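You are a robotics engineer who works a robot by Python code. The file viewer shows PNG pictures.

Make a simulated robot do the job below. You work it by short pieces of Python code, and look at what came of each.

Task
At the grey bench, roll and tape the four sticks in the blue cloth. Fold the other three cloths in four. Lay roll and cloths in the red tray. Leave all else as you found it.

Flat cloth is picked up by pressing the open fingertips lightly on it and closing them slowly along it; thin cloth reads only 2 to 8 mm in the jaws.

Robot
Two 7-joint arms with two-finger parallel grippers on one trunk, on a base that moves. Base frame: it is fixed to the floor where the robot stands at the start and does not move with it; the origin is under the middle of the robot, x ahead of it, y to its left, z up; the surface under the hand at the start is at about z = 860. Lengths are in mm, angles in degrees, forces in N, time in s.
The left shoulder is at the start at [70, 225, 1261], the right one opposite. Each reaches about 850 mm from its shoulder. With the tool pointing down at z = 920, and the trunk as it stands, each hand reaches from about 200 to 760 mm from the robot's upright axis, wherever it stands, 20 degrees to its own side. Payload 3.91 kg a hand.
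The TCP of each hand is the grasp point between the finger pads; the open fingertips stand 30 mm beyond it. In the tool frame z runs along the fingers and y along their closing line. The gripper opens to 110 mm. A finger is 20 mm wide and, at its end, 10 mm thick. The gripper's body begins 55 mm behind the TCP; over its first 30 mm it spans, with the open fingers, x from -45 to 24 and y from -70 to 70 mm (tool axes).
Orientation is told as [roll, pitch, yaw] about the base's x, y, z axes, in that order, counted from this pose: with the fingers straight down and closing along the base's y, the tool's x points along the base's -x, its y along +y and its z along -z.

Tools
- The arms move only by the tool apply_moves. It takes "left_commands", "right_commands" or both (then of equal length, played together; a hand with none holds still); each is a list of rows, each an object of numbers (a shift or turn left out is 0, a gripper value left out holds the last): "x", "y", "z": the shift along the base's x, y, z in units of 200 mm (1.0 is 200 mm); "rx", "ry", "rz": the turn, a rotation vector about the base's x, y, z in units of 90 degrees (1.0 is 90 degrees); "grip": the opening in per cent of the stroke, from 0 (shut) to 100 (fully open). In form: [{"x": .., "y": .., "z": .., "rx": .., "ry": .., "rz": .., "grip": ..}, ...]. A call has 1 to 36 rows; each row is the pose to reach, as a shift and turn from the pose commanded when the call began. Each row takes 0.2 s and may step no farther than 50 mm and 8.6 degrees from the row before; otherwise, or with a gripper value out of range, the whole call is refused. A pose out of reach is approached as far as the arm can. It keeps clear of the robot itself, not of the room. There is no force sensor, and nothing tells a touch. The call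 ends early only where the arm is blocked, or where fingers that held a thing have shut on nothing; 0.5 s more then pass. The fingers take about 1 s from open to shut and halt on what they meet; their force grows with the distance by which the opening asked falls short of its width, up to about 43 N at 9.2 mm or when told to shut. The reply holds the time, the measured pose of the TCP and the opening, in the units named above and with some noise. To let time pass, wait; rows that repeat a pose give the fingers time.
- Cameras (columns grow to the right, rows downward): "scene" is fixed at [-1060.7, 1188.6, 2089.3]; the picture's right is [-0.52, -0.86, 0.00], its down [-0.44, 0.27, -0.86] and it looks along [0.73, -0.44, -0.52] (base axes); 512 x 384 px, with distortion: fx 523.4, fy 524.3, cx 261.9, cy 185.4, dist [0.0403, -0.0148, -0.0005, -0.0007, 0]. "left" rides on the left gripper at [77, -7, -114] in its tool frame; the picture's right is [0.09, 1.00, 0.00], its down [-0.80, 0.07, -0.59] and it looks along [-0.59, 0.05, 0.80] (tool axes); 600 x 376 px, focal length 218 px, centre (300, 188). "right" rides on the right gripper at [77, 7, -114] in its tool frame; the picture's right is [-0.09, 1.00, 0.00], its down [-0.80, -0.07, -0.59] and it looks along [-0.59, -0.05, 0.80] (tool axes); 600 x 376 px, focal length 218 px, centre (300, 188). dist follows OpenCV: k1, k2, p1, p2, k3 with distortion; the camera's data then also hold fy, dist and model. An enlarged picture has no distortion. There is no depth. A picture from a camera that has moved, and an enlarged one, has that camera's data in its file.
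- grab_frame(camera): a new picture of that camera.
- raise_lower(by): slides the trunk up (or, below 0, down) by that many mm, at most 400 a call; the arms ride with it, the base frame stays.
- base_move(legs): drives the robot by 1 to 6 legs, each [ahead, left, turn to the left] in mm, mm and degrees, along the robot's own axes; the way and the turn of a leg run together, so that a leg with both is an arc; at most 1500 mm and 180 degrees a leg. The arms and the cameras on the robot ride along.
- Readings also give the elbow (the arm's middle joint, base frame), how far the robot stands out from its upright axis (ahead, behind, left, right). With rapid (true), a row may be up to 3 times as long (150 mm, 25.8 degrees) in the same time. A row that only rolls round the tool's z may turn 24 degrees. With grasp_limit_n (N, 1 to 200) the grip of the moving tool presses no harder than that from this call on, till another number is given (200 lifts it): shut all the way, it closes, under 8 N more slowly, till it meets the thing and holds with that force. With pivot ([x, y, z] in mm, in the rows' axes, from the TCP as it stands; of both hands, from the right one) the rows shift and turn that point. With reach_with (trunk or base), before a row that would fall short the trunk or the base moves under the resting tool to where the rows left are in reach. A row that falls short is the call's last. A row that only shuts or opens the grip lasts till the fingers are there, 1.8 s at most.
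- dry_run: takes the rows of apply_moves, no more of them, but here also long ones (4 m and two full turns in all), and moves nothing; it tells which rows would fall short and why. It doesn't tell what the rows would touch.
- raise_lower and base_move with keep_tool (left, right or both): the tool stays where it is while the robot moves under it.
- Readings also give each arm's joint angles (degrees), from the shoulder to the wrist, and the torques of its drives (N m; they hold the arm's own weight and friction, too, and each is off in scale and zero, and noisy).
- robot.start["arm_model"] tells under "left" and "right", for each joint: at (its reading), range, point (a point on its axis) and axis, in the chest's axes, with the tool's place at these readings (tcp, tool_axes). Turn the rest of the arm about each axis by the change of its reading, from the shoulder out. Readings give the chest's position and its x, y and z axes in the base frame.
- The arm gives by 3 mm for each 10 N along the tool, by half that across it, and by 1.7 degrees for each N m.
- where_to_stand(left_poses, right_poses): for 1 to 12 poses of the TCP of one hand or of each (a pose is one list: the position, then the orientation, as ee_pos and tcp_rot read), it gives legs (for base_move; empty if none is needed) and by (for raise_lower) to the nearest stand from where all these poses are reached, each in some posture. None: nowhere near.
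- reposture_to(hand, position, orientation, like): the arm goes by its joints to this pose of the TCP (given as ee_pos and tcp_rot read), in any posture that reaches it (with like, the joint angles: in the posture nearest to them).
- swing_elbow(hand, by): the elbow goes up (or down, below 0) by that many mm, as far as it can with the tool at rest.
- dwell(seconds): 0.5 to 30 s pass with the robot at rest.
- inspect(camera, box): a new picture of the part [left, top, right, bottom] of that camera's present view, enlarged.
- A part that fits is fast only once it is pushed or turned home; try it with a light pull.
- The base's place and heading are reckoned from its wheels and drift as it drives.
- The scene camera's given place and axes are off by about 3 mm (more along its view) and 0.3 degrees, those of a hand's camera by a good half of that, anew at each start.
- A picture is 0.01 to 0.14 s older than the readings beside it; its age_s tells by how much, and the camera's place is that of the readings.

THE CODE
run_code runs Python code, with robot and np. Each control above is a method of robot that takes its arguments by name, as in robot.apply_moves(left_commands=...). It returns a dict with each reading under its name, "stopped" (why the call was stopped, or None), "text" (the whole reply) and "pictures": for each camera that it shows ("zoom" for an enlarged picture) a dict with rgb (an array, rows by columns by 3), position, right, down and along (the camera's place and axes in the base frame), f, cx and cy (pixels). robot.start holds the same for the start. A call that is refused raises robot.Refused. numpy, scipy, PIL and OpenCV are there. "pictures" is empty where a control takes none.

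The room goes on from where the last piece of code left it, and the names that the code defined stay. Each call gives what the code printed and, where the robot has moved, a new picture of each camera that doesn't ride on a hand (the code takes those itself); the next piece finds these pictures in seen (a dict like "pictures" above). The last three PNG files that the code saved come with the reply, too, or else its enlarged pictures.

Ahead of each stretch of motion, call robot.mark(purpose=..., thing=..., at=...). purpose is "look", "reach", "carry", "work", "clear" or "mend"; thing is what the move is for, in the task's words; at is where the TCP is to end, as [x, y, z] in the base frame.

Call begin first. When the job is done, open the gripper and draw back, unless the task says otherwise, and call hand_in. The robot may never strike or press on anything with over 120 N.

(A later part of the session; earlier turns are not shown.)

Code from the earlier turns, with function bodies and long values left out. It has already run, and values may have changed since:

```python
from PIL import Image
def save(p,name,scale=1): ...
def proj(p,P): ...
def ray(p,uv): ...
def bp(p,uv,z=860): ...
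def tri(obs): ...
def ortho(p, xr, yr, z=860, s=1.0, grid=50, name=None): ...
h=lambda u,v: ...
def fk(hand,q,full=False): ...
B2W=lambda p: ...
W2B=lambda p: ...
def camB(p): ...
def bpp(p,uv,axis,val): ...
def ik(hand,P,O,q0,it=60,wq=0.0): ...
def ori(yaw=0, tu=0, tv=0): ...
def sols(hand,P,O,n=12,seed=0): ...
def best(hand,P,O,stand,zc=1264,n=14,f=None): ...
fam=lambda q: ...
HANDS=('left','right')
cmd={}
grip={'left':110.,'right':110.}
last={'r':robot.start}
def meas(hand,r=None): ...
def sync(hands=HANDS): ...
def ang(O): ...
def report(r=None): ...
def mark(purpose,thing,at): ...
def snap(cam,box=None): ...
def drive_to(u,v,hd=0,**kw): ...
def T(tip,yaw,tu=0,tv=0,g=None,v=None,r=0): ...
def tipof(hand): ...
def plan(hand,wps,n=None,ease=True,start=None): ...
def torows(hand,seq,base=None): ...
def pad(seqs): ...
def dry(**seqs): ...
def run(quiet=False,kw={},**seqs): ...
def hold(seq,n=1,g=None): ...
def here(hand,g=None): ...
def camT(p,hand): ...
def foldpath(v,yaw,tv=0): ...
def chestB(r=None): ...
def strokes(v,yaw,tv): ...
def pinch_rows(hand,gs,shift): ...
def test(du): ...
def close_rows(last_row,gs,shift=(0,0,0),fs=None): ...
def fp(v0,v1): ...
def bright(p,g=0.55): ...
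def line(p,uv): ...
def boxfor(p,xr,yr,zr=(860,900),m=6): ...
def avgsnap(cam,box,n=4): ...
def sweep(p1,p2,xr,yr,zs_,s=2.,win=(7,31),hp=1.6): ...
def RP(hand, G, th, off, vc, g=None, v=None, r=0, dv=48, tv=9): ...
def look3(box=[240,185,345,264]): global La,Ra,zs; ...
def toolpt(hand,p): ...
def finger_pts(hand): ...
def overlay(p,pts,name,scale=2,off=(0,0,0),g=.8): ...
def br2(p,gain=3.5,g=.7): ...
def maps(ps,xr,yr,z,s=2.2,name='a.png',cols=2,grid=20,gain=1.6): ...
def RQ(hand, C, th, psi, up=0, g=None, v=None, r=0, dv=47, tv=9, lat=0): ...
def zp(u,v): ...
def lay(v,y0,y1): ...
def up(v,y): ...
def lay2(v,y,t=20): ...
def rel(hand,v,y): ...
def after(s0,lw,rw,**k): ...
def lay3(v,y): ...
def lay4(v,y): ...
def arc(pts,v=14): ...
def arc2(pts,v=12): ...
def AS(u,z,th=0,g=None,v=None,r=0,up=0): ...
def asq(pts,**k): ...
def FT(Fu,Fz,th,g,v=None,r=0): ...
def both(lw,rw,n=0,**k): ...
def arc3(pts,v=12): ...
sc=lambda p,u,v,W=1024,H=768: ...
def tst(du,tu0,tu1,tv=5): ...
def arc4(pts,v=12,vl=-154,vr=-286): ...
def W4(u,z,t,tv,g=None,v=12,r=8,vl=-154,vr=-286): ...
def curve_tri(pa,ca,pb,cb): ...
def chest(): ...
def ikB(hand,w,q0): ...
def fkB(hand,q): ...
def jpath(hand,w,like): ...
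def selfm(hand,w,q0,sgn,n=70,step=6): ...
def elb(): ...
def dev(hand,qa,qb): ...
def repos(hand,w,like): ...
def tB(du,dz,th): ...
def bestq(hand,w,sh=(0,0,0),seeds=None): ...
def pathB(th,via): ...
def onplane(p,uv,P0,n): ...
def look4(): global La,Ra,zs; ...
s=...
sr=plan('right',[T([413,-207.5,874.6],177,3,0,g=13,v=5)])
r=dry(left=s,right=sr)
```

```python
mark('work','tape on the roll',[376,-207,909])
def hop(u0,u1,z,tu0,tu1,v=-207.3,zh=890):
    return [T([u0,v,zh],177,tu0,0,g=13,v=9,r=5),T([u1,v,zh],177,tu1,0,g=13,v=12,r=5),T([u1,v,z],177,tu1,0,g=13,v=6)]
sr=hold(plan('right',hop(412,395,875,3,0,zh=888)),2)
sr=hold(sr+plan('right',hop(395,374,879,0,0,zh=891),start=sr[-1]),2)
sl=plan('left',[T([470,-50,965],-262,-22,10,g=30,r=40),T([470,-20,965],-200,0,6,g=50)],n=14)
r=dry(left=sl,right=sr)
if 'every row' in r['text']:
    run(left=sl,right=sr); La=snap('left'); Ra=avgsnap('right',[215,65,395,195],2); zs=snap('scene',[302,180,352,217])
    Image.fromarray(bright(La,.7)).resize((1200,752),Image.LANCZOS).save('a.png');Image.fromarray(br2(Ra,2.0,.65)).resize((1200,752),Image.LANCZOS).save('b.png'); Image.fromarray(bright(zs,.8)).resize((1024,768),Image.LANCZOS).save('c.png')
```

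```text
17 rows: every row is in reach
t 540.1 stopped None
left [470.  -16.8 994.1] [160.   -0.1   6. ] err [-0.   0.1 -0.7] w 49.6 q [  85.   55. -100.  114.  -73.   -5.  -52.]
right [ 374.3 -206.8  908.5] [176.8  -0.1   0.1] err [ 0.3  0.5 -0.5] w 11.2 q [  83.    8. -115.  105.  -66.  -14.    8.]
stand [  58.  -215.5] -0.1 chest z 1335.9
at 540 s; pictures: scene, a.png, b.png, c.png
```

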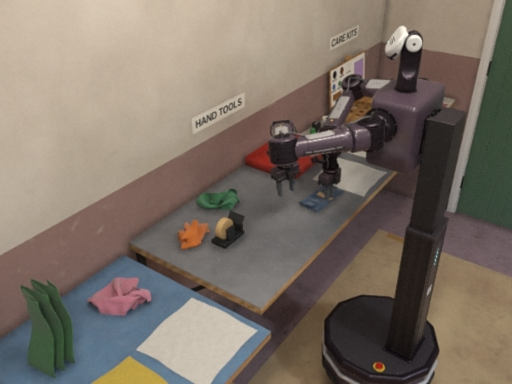

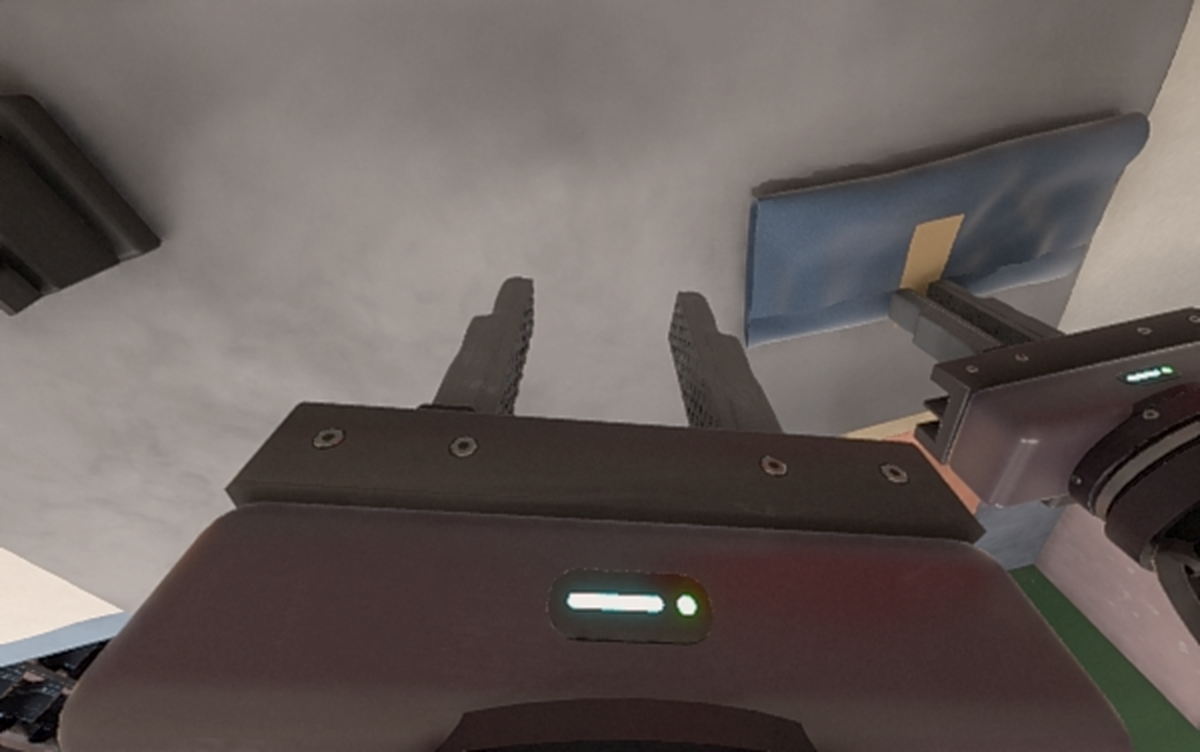

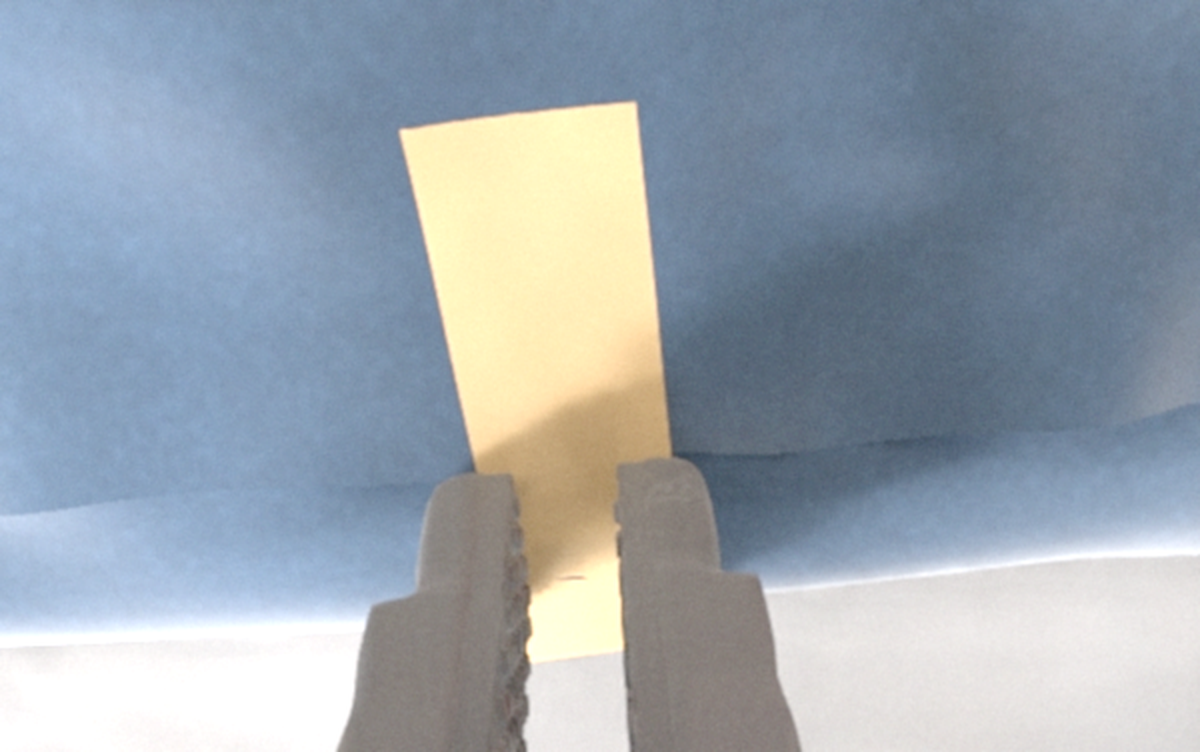

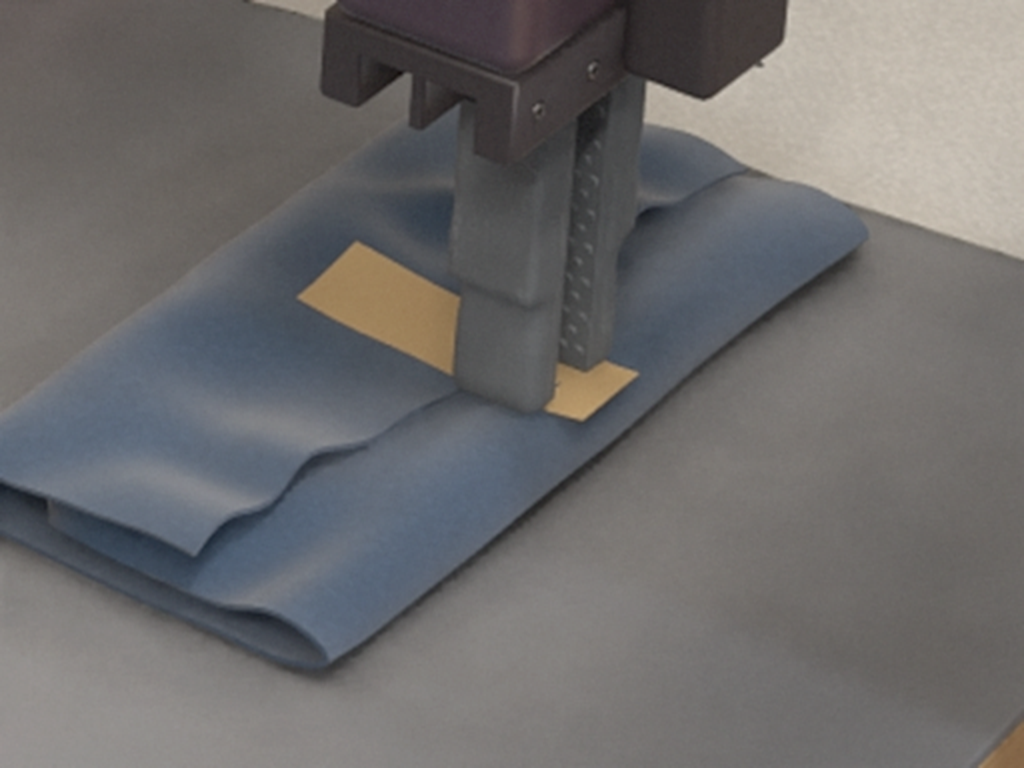

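```python
s=hold(plan('right',[T([373.5,-207.3,875.5],177,0,0,g=13,v=5)]),3)
run(right=s); zs=snap('scene',[302,180,352,217]); Image.fromarray(bright(zs,.8)).resize((1024,768),Image.LANCZOS).save('c.png')
```

```text
t 540.9 stopped None
left [470.  -16.8 994.2] [160.   -0.1   6. ] err [-0.   0.1 -0.6] w 49.6 q [  85.   55. -100.  114.  -73.   -5.  -52.]
right [ 373.7 -206.9  907.1] [176.9  -0.2   0.1] err [0.2 0.4 1.6] w 11.2 q [  82.    8. -116.  105.  -66.  -14.    8.]
stand [  58.  -215.5] -0.1 chest z 1336.0
at 541 s; pictures: scene, c.png
```

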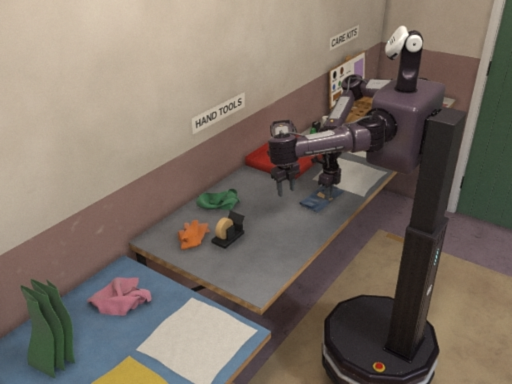

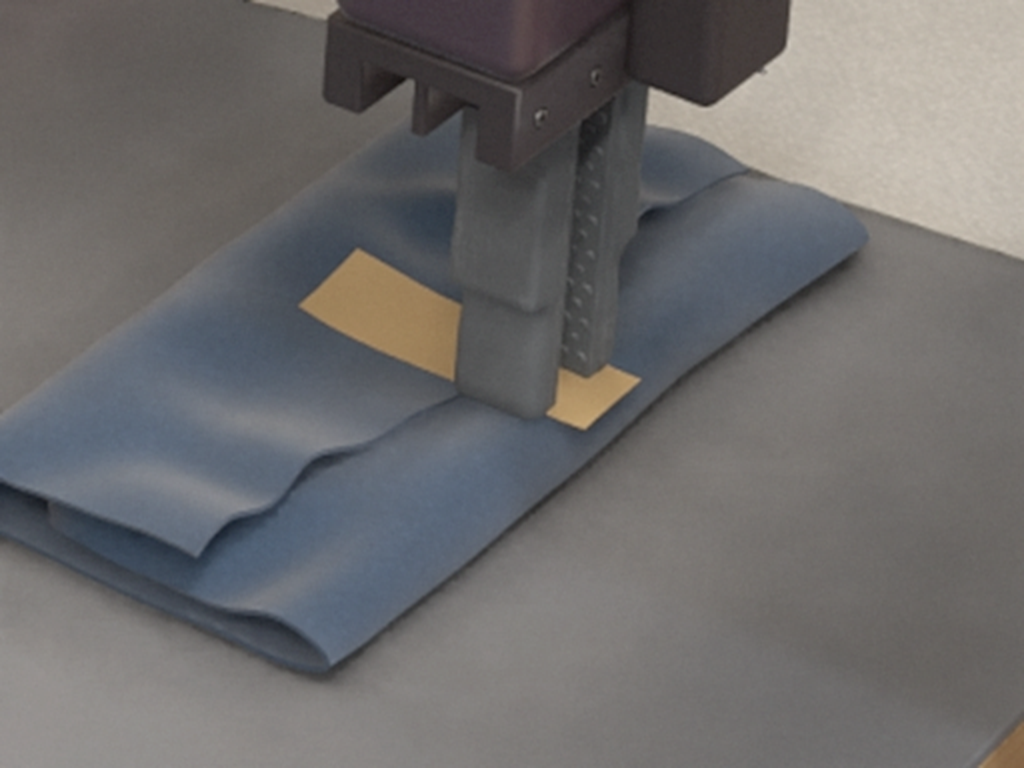

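```python
s=plan('right',[T([373,-207.3,888],177,-4,0,g=13,v=9,r=5),T([352,-207,886],177,-12,0,g=13,v=12,r=5),T([352.5,-207,865.5],177,-12,0,g=13,v=6)])
s=hold(s,2)
r=dry(right=s)
if 'every row' in r['text']:
    run(right=s); Ra=avgsnap('right',[215,45,395,175],2); zs=snap('scene',[302,180,352,217])
    Image.fromarray(br2(Ra,2.0,.65)).resize((1200,752),Image.LANCZOS).save('b.png'); Image.fromarray(bright(zs,.8)).resize((1024,768),Image.LANCZOS).save('c.png')
```

```text
10 rows: every row is in reach
t 543.0 stopped None
left [469.7 -17.1 994.3] [160.   -0.1   6. ] err [-0.3 -0.2 -0.5] w 49.6 q [  87.   54. -102.  114.  -73.   -4.  -52.]
right [ 346.7 -206.8  895.2] [177.  -11.8   0.1] err [0.4 0.2 0.4] w 11.2 q [  82.    2. -121.  111.  -67.  -30.   21.]
stand [  58.  -215.5] -0.1 chest z 1334.9
at 543 s; pictures: scene, b.png, c.png
```

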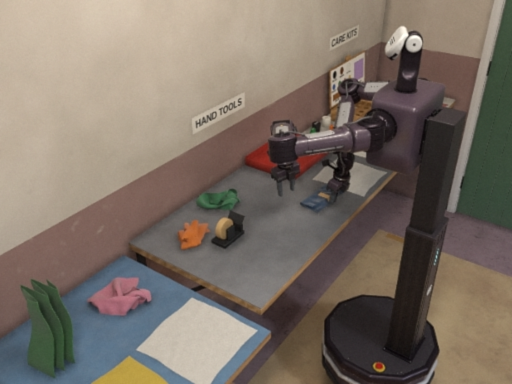

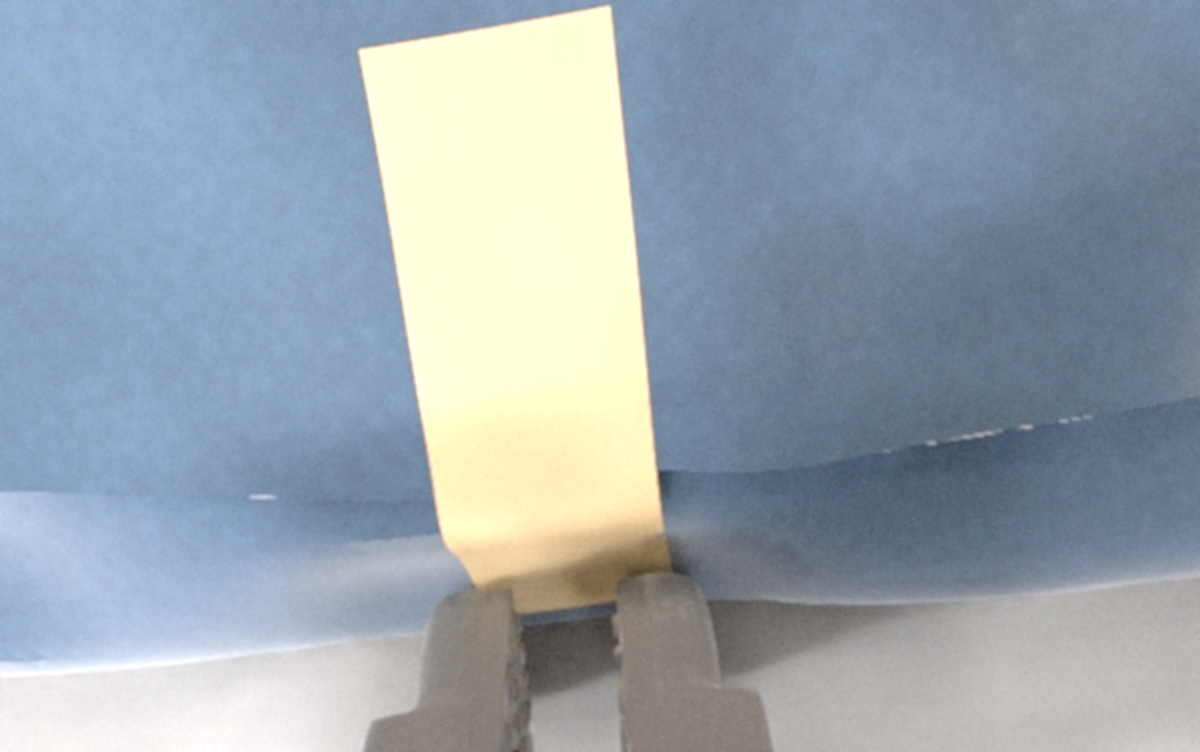

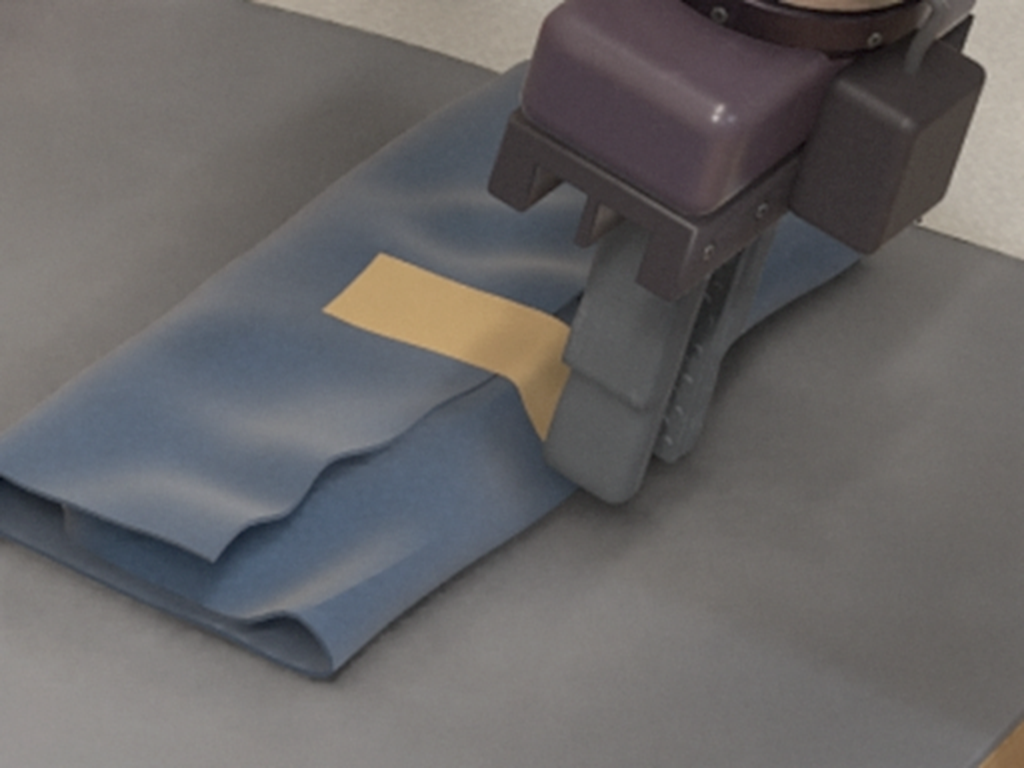

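```python
s=hold(plan('right',[T([355,-207,863.8],177,-12,0,g=13,v=5)]),2)
run(right=s)
mark('reach','roll',[401,-265,955])
sr=[T([346,-208,890],177,-8,0,g=13,v=14,r=10),T([385,-275,945],150,0,-6,g=60,v=30,r=20),T([401,-290,950],87,0,-9,g=110,v=30)]
sl=[T([430,-90,965],-140,0,8,g=90,v=30,r=20),T([404,-140,950],-93,0,9,g=110,v=30)]
s=both(sl,sr); r=dry(**s)
if 'every row' in r['text']:
    run(**s); look3([298,172,358,217])
```

```text
t 543.7 stopped None
left [469.7 -17.2 994.4] [160.   -0.1   6. ] err [-0.3 -0.3 -0.4] w 49.6 q [  87.   54. -102.  114.  -73.   -4.  -52.]
right [ 349.1 -206.7  892.6] [177.  -11.8   0.1] err [ 0.3  0.3 -0.5] w 11.2 q [  81.    2. -121.  110.  -67.  -30.   20.]
stand [  58.  -215.5] -0.1 chest z 1334.9
15 rows: every row is in reach
t 547.9 stopped None
left [ 404.  -135.2  979.4] [-93.   -0.1   8.8] err [-0.   0.1 -0.2] w 108.6 q [  81.   39. -100.  121.  -71.  -13.   77.]
right [ 401.  -295.2  979.2] [87.1  0.  -9. ] err [-0.  -0.6 -0.4] w 109.5 q [  84.   40. -103.  122.  -69.  -12.   82.]
stand [  58.  -215.5] -0.1 chest z 1335.1
at 548 s; pictures: scene, a.png, b.png, c.png
```

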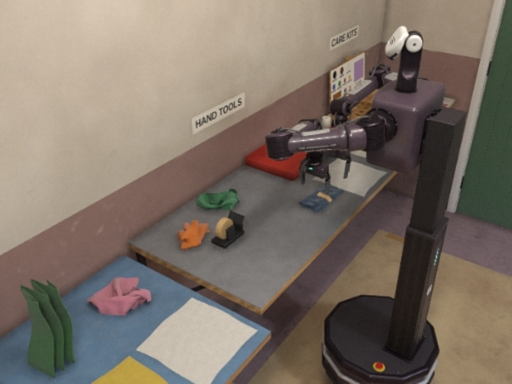

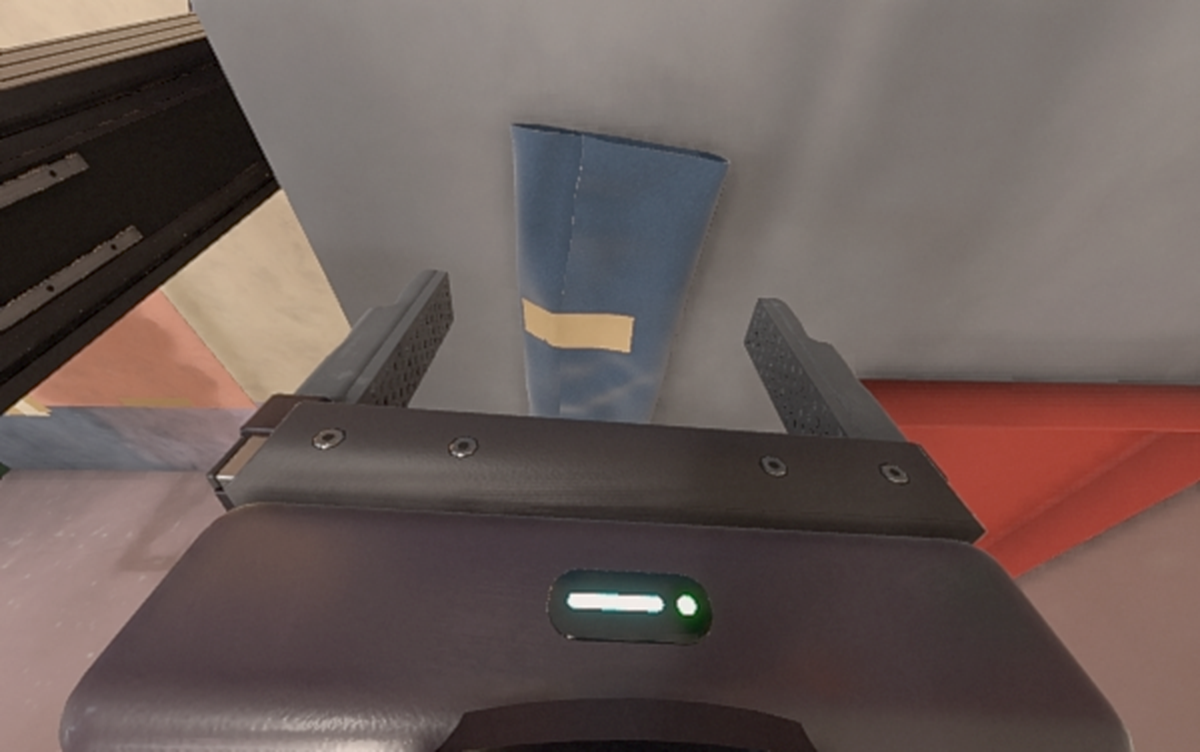

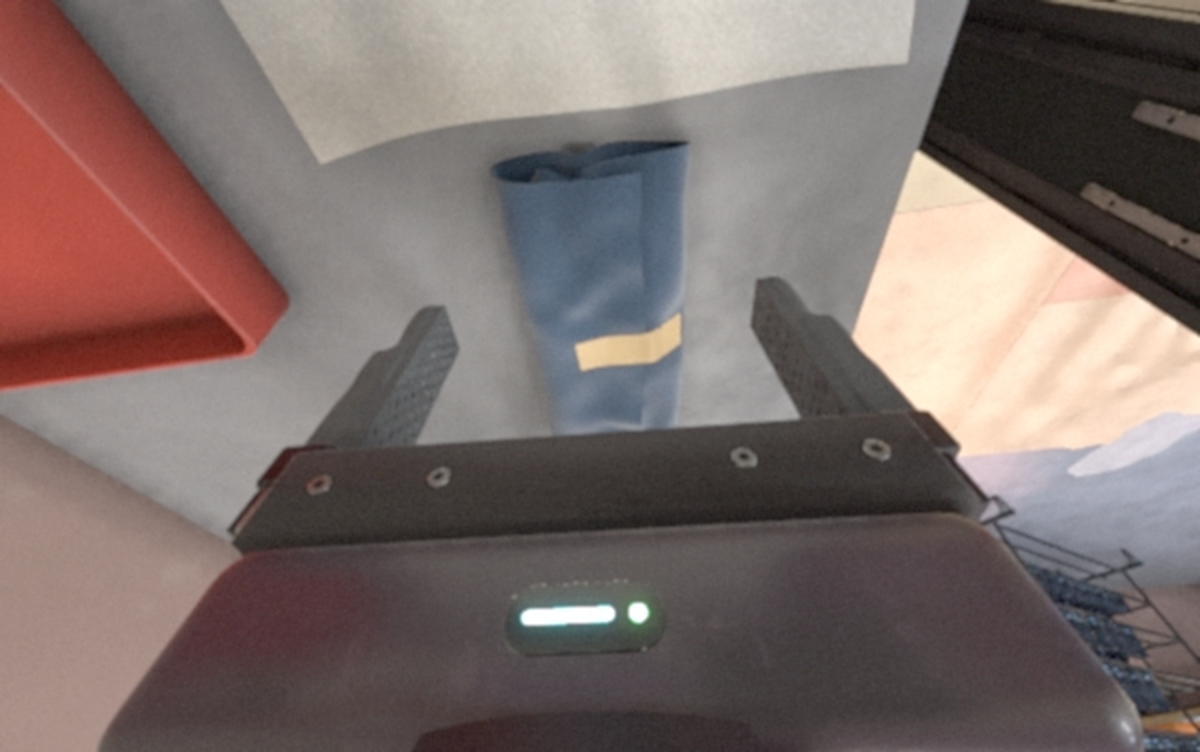

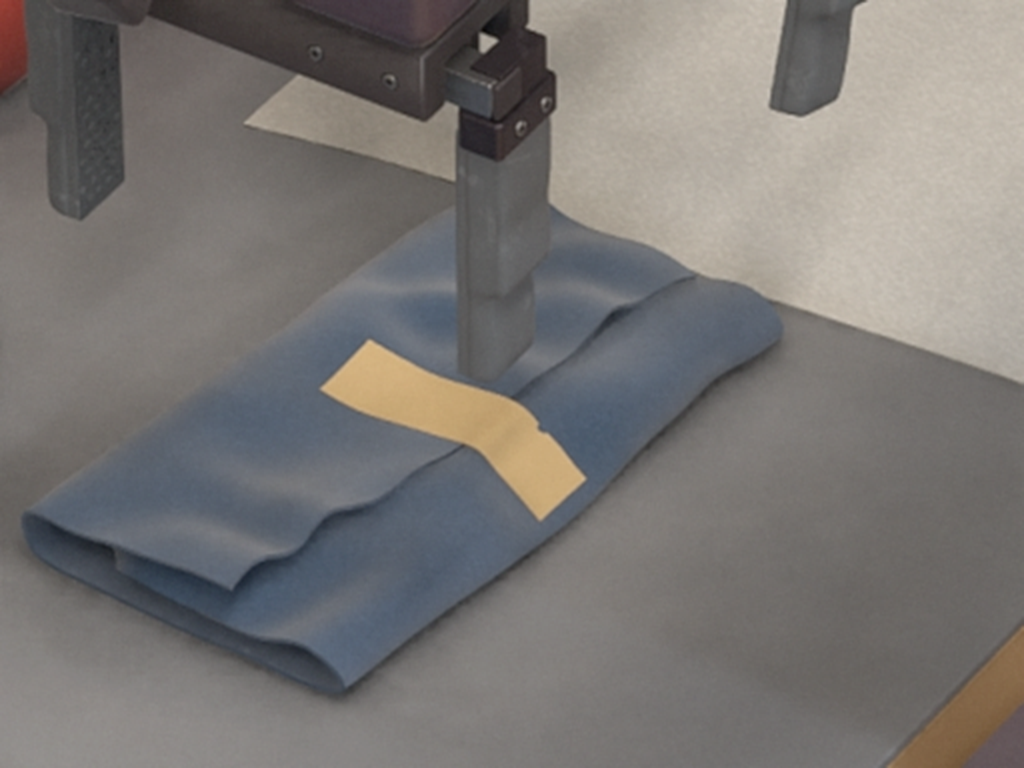

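```python
maps([La,Ra],[330,480],[-350,-80],z=869,s=3.6,name='a.png',cols=1,grid=20,gain=1.9)
print({k:v for k,v in last['r'].items() if 'stand' in k or 'out' in k})
zt=avgsnap('scene',[240,120,345,190],4)
Image.fromarray(br2(zt,1.4,.7)).resize((1024,768),Image.LANCZOS).save('b.png')
zb=avgsnap('scene',[120,230,460,384],2)
Image.fromarray(br2(zb,1.8,.6)).resize((1024,768),Image.LANCZOS).save('c.png')
```

```text
{"left joints allow a turn about the tool's z of": [260.0, -100.0], "right joints allow a turn about the tool's z of": [90.0, -270.0], 'stands out': [420.0, 260.0, 470.0, 470.0]}
at 548 s; pictures: a.png, b.png, c.png
```

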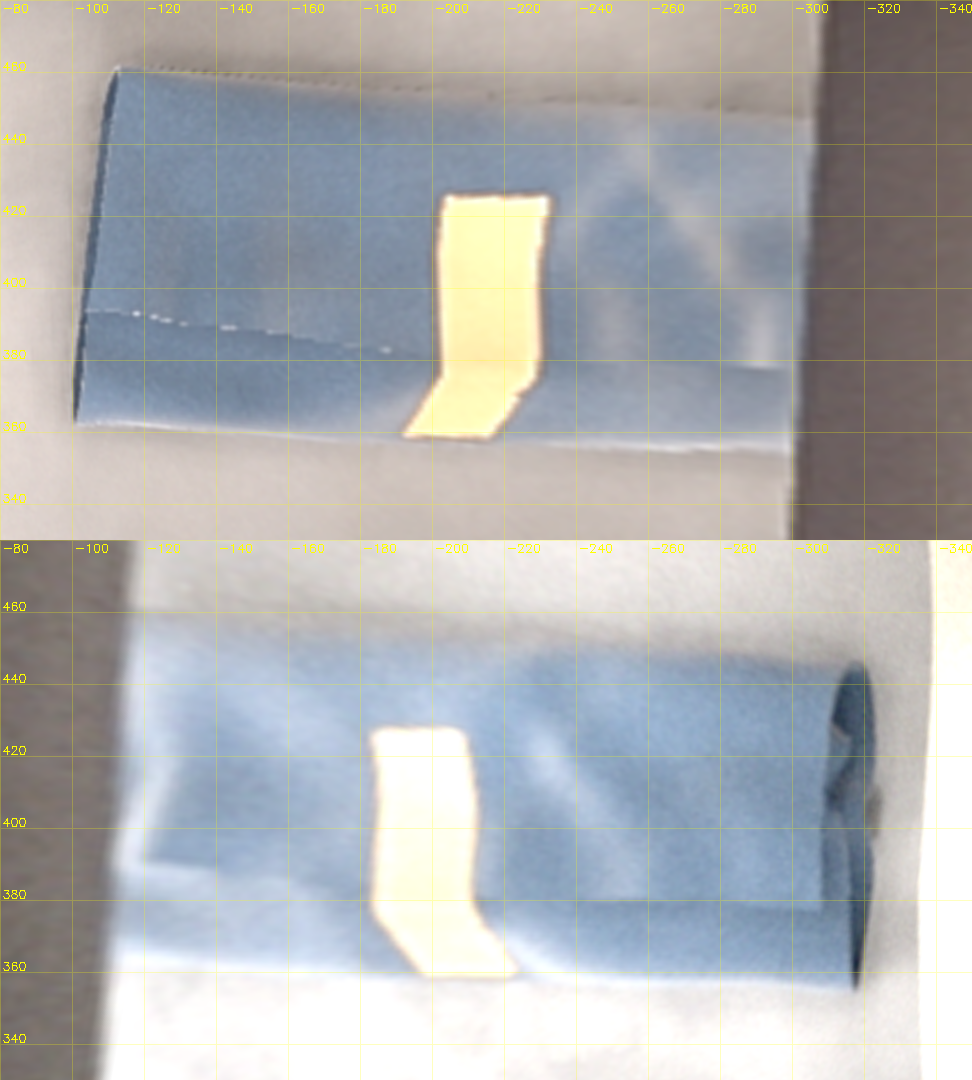

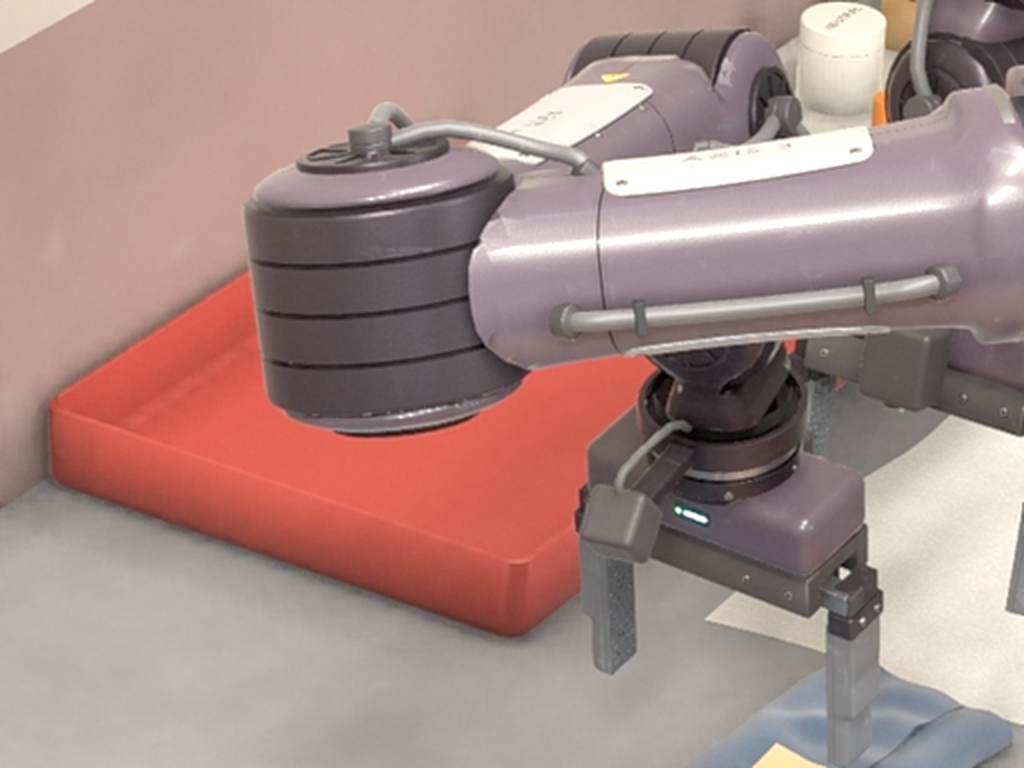

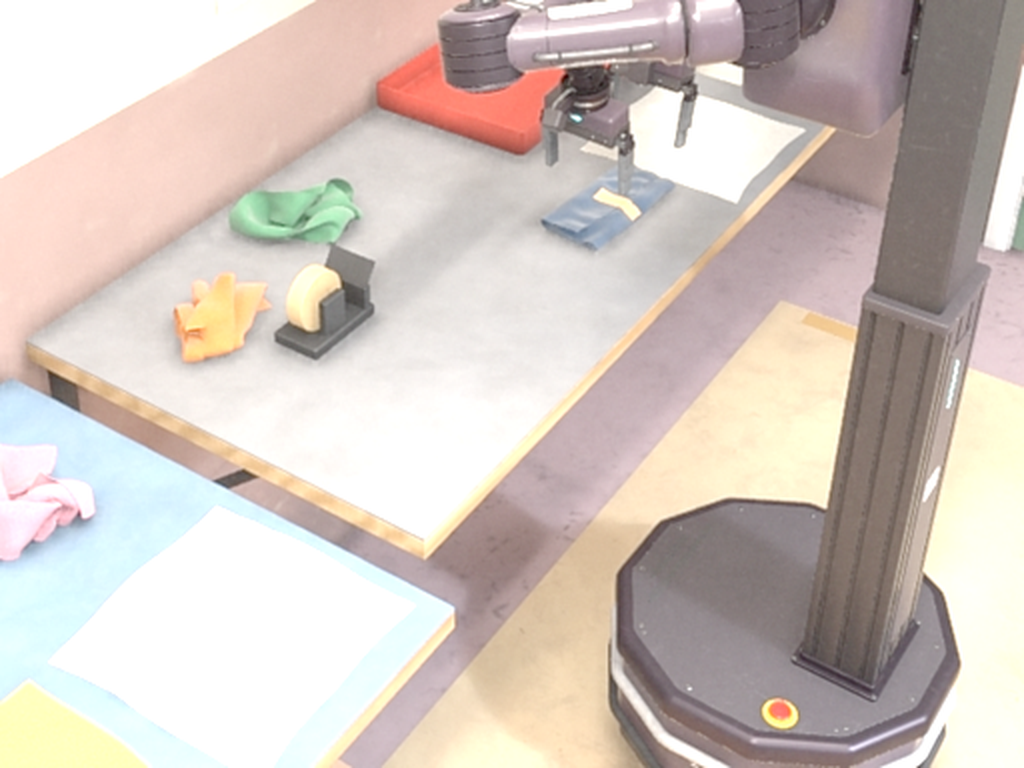

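```python
q=avgsnap('right',[235,55,360,115],8); p=avgsnap('left',[245,45,375,105],6)
Image.fromarray(br2(q,3.0,.6)).resize((1200,752),Image.LANCZOS).save('a.png'); Image.fromarray(br2(p,3.0,.6)).resize((1200,752),Image.LANCZOS).save('b.png')
```

```text
at 548 s; pictures: a.png, b.png
```

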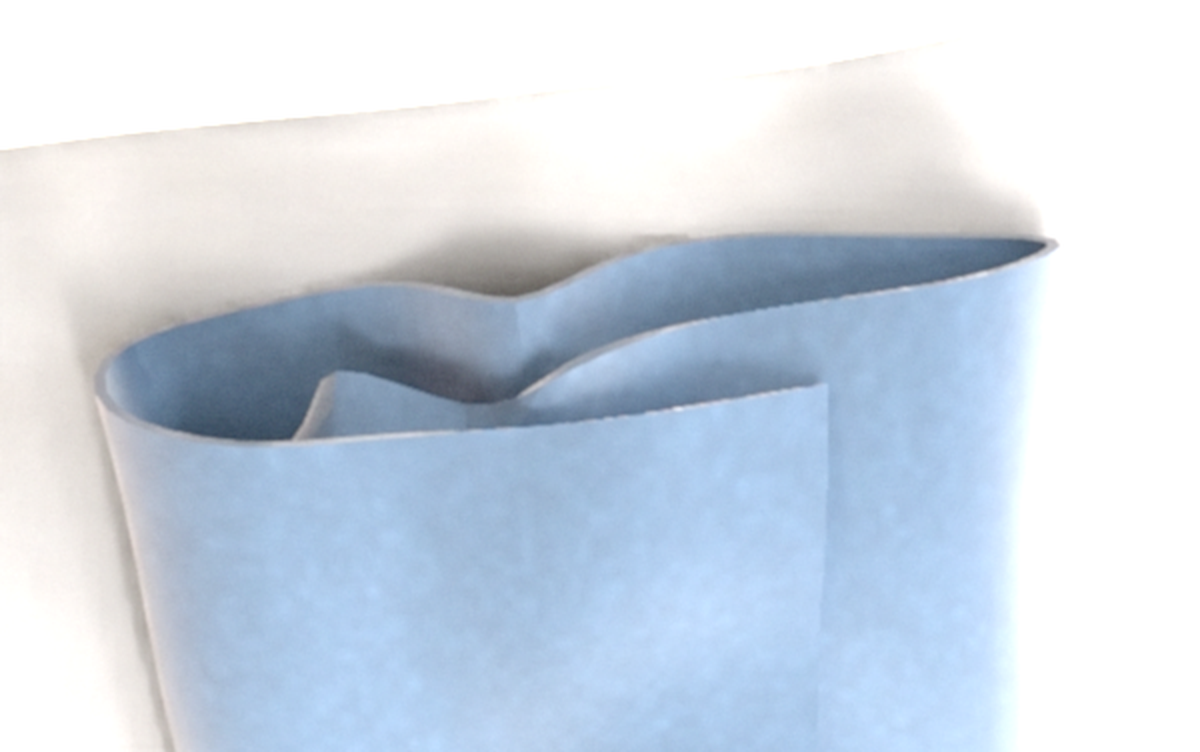

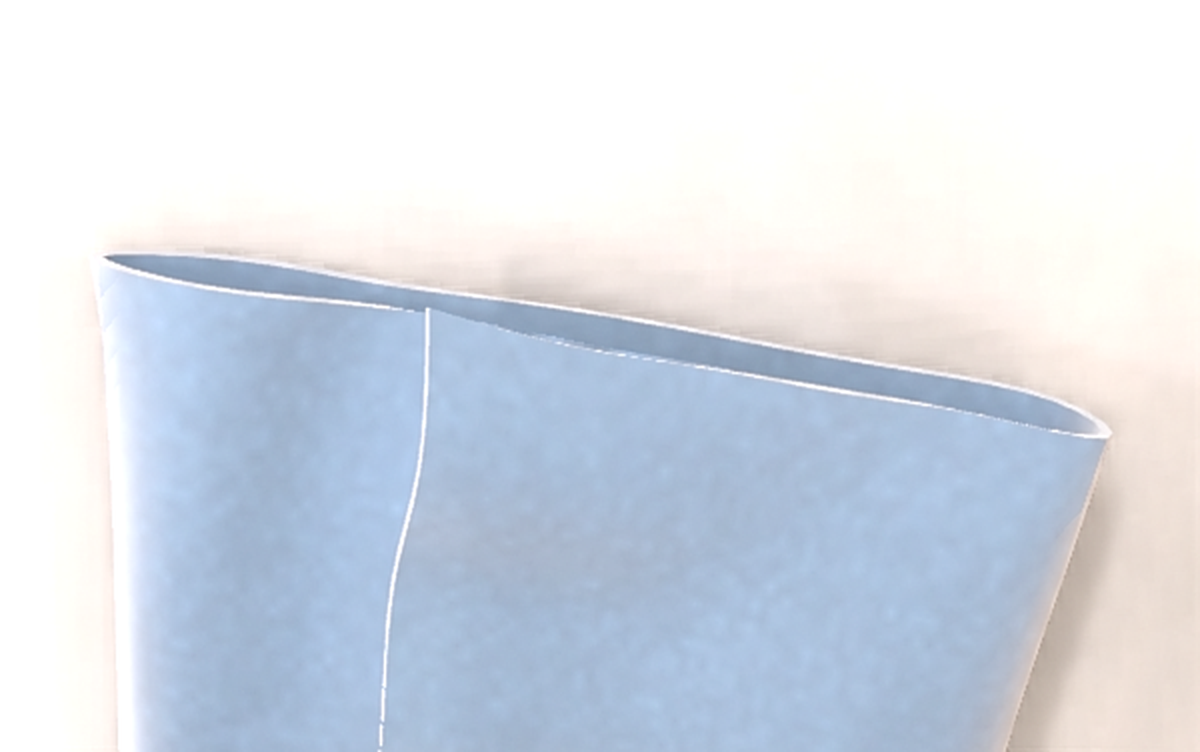

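```python
mark('reach','roll',[405,-264,893])
def RR(C,g,v=None,r=0,th=0,psi=-3): return [RQ(k,C,th,psi,g=g,v=v,r=r,dv=48) for k in HANDS]
s=asq([RR([405,-212,905],110,v=24,r=10),RR([405,-212,863.5],110,v=12)])
r=dry(**s)
if 'every row' in r['text']:
    run(**s,quiet=True)
    s={k:close_rows(here(k)[0],[100,90,80,70,60])[:-1] for k in HANDS}
    run(**s,kw=dict(grasp_limit_n=9)); look3([298,172,358,217])
```

```text
7 rows: every row is in reach
!! time: 558.3
left_ee_pos: [437.0, 20.3, 892.7]
left_tcp_rot: [0.0, -9.0, -69.0]
left_grip_width: 67.6
left_joint angles: [71.3, 31.7, -105.2, 107.8, -61.4, -19.7, 68.1]
left_joint torques: [11.54, -0.3, 9.32, 3.36, 0.14, 0.11, 0.13]
left_elbow: [280.0, 292.0, 1243.0]
right_ee_pos: [475.3, -77.5, 893.1]
right_tcp_rot: [0.3, -9.0, 111.0]
right_grip_width: 69.9
right_joint angles: [74.0, 30.7, -108.8, 109.1, -59.0, -19.6, 76.1]
right_joint torques: [13.81, -0.25, 6.56, 2.29, 0.4, 0.04, -0.01]
right_elbow: [580.0, -371.0, 1253.0]
left joints allow a turn about the tool's z of: [260.0, -110.0]
right joints allow a turn about the tool's z of: [100.0, -270.0]
trunk travel left (down, up): [-828.0, 1
t 558.3 stopped stopped in row 4 (left hand): the held thing left the tool; the commanded pose is now the measured one
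left [ 407.3 -159.6  892.7] [-93.1   0.5   9. ] err [-0.4 -0.2 -0.4] w 67.6 q [  71.   32. -105.  108.  -61.  -20.   68.]
right [ 402.5 -264.5  893.1] [87.  -0.2 -9. ] err [ 0.2  0.1 -0. ] w 69.9 q [  74.   31. -109.  109.  -59.  -20.   76.]
stand [  58.  -215.5] -0.1 chest z 1335.5
Traceback (most recent call last):
  File "code224", line 8, in <module>
    run(**s,kw=dict(grasp_limit_n=9)); look3([298,172,358,217])
    ~~~^^^^^^^^^^^^^^^^^^^^^^^^^^^^^^
  File "code9", line 48, in run
    print('!!',r['text'][:700]); report(); sync(tuple(seqs)); raise RuntimeError('stopped')
                                                              ^^^^^^^^^^^^^^^^^^^^^^^^^^^^^
RuntimeError: stopped
at 559 s; pictures: scene
```

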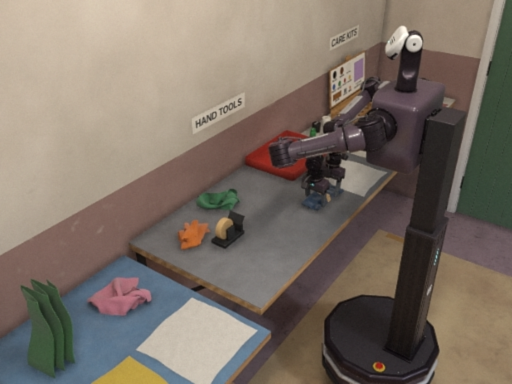

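```python
look3([298,172,358,217]); print(grip)
```

```text
{'left': 60.0, 'right': 60.0}
at 559 s; pictures: a.png, b.png, c.png
```

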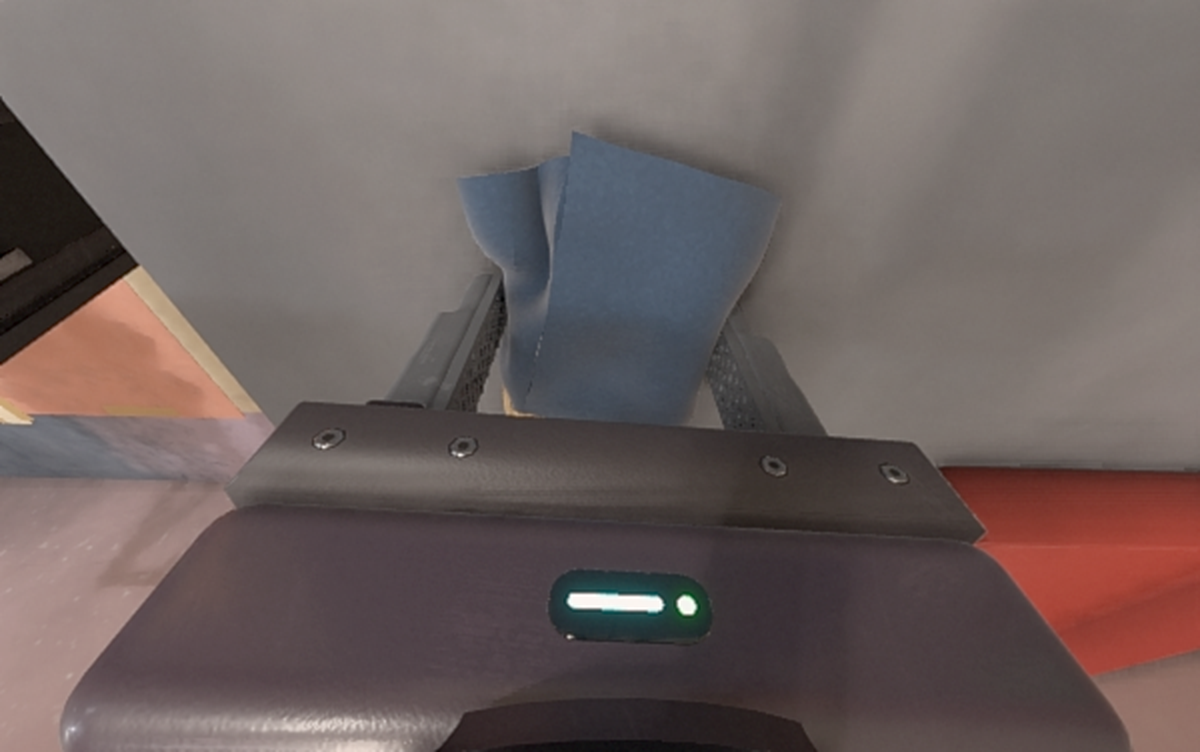

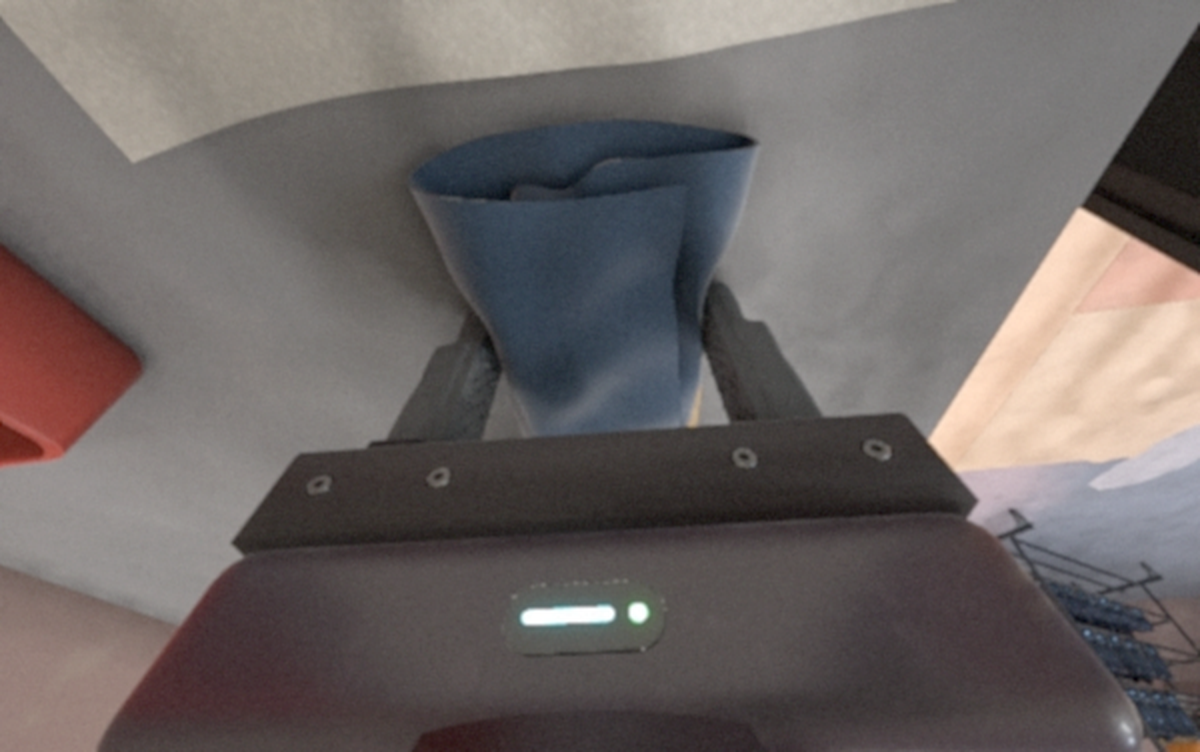

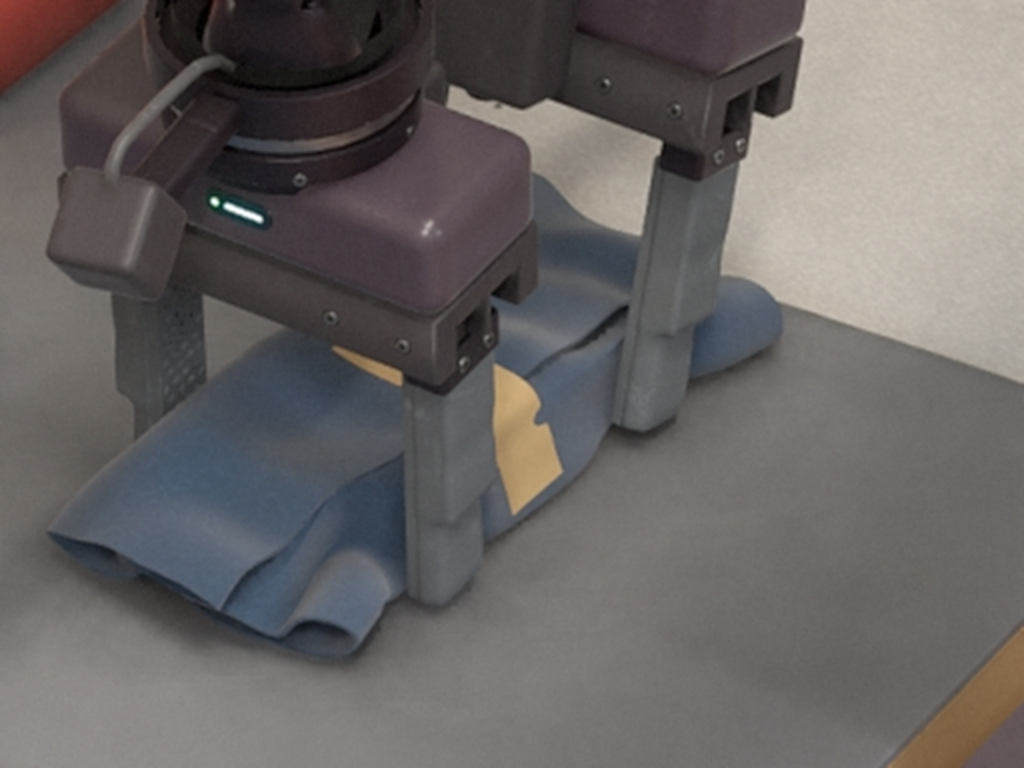

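```python
cmd['left']=(RR([405,-212,863.5],60)[0]['P'],RR([405,-212,863.5],60)[0]['O']) if False else cmd['left']
s={k:hold(here(k,30),1) for k in HANDS}
try: run(**s,kw=dict(grasp_limit_n=7))
except RuntimeError: pass
look3([298,172,358,217])
```

```text
!! time: 562.9
left_ee_pos: [437.2, 20.4, 892.9]
left_tcp_rot: [-0.4, -9.1, -69.1]
left_grip_width: 29.1
left_joint angles: [71.2, 31.7, -105.0, 107.5, -61.6, -19.2, 67.8]
left_joint torques: [11.74, 0.1, 10.12, 3.6, 0.37, -0.09, 0.04]
left_elbow: [280.0, 292.0, 1242.0]
right_ee_pos: [475.7, -77.4, 892.8]
right_tcp_rot: [0.3, -9.0, 111.0]
right_grip_width: 29.8
right_joint angles: [73.9, 30.7, -108.7, 109.0, -59.1, -19.7, 76.0]
right_joint torques: [14.06, 0.1, 6.33, 2.14, 0.42, 0.14, -0.01]
right_elbow: [580.0, -371.0, 1252.0]
left joints allow a turn about the tool's z of: [260.0, -110.0]
right joints allow a turn about the tool's z of: [100.0, -270.0]
trunk travel left (down, up): [-828.0, 1
t 562.9 stopped stopped in row 1 (right hand): the held thing left the tool; the commanded pose is now the measured one
left [ 407.6 -159.5  892.9] [-93.3   0.9   9.1] err [0.2 0.  0.2] w 29.1 q [  71.   32. -105.  108.  -62.  -19.   68.]
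right [ 402.9 -264.5  892.8] [87.  -0.2 -9. ] err [ 0.4 -0.1 -0.3] w 29.8 q [  74.   31. -109.  109.  -59.  -20.   76.]
stand [  58.  -215.5] -0.1 chest z 1335.5
at 563 s; pictures: scene, a.png, b.png, c.png
```

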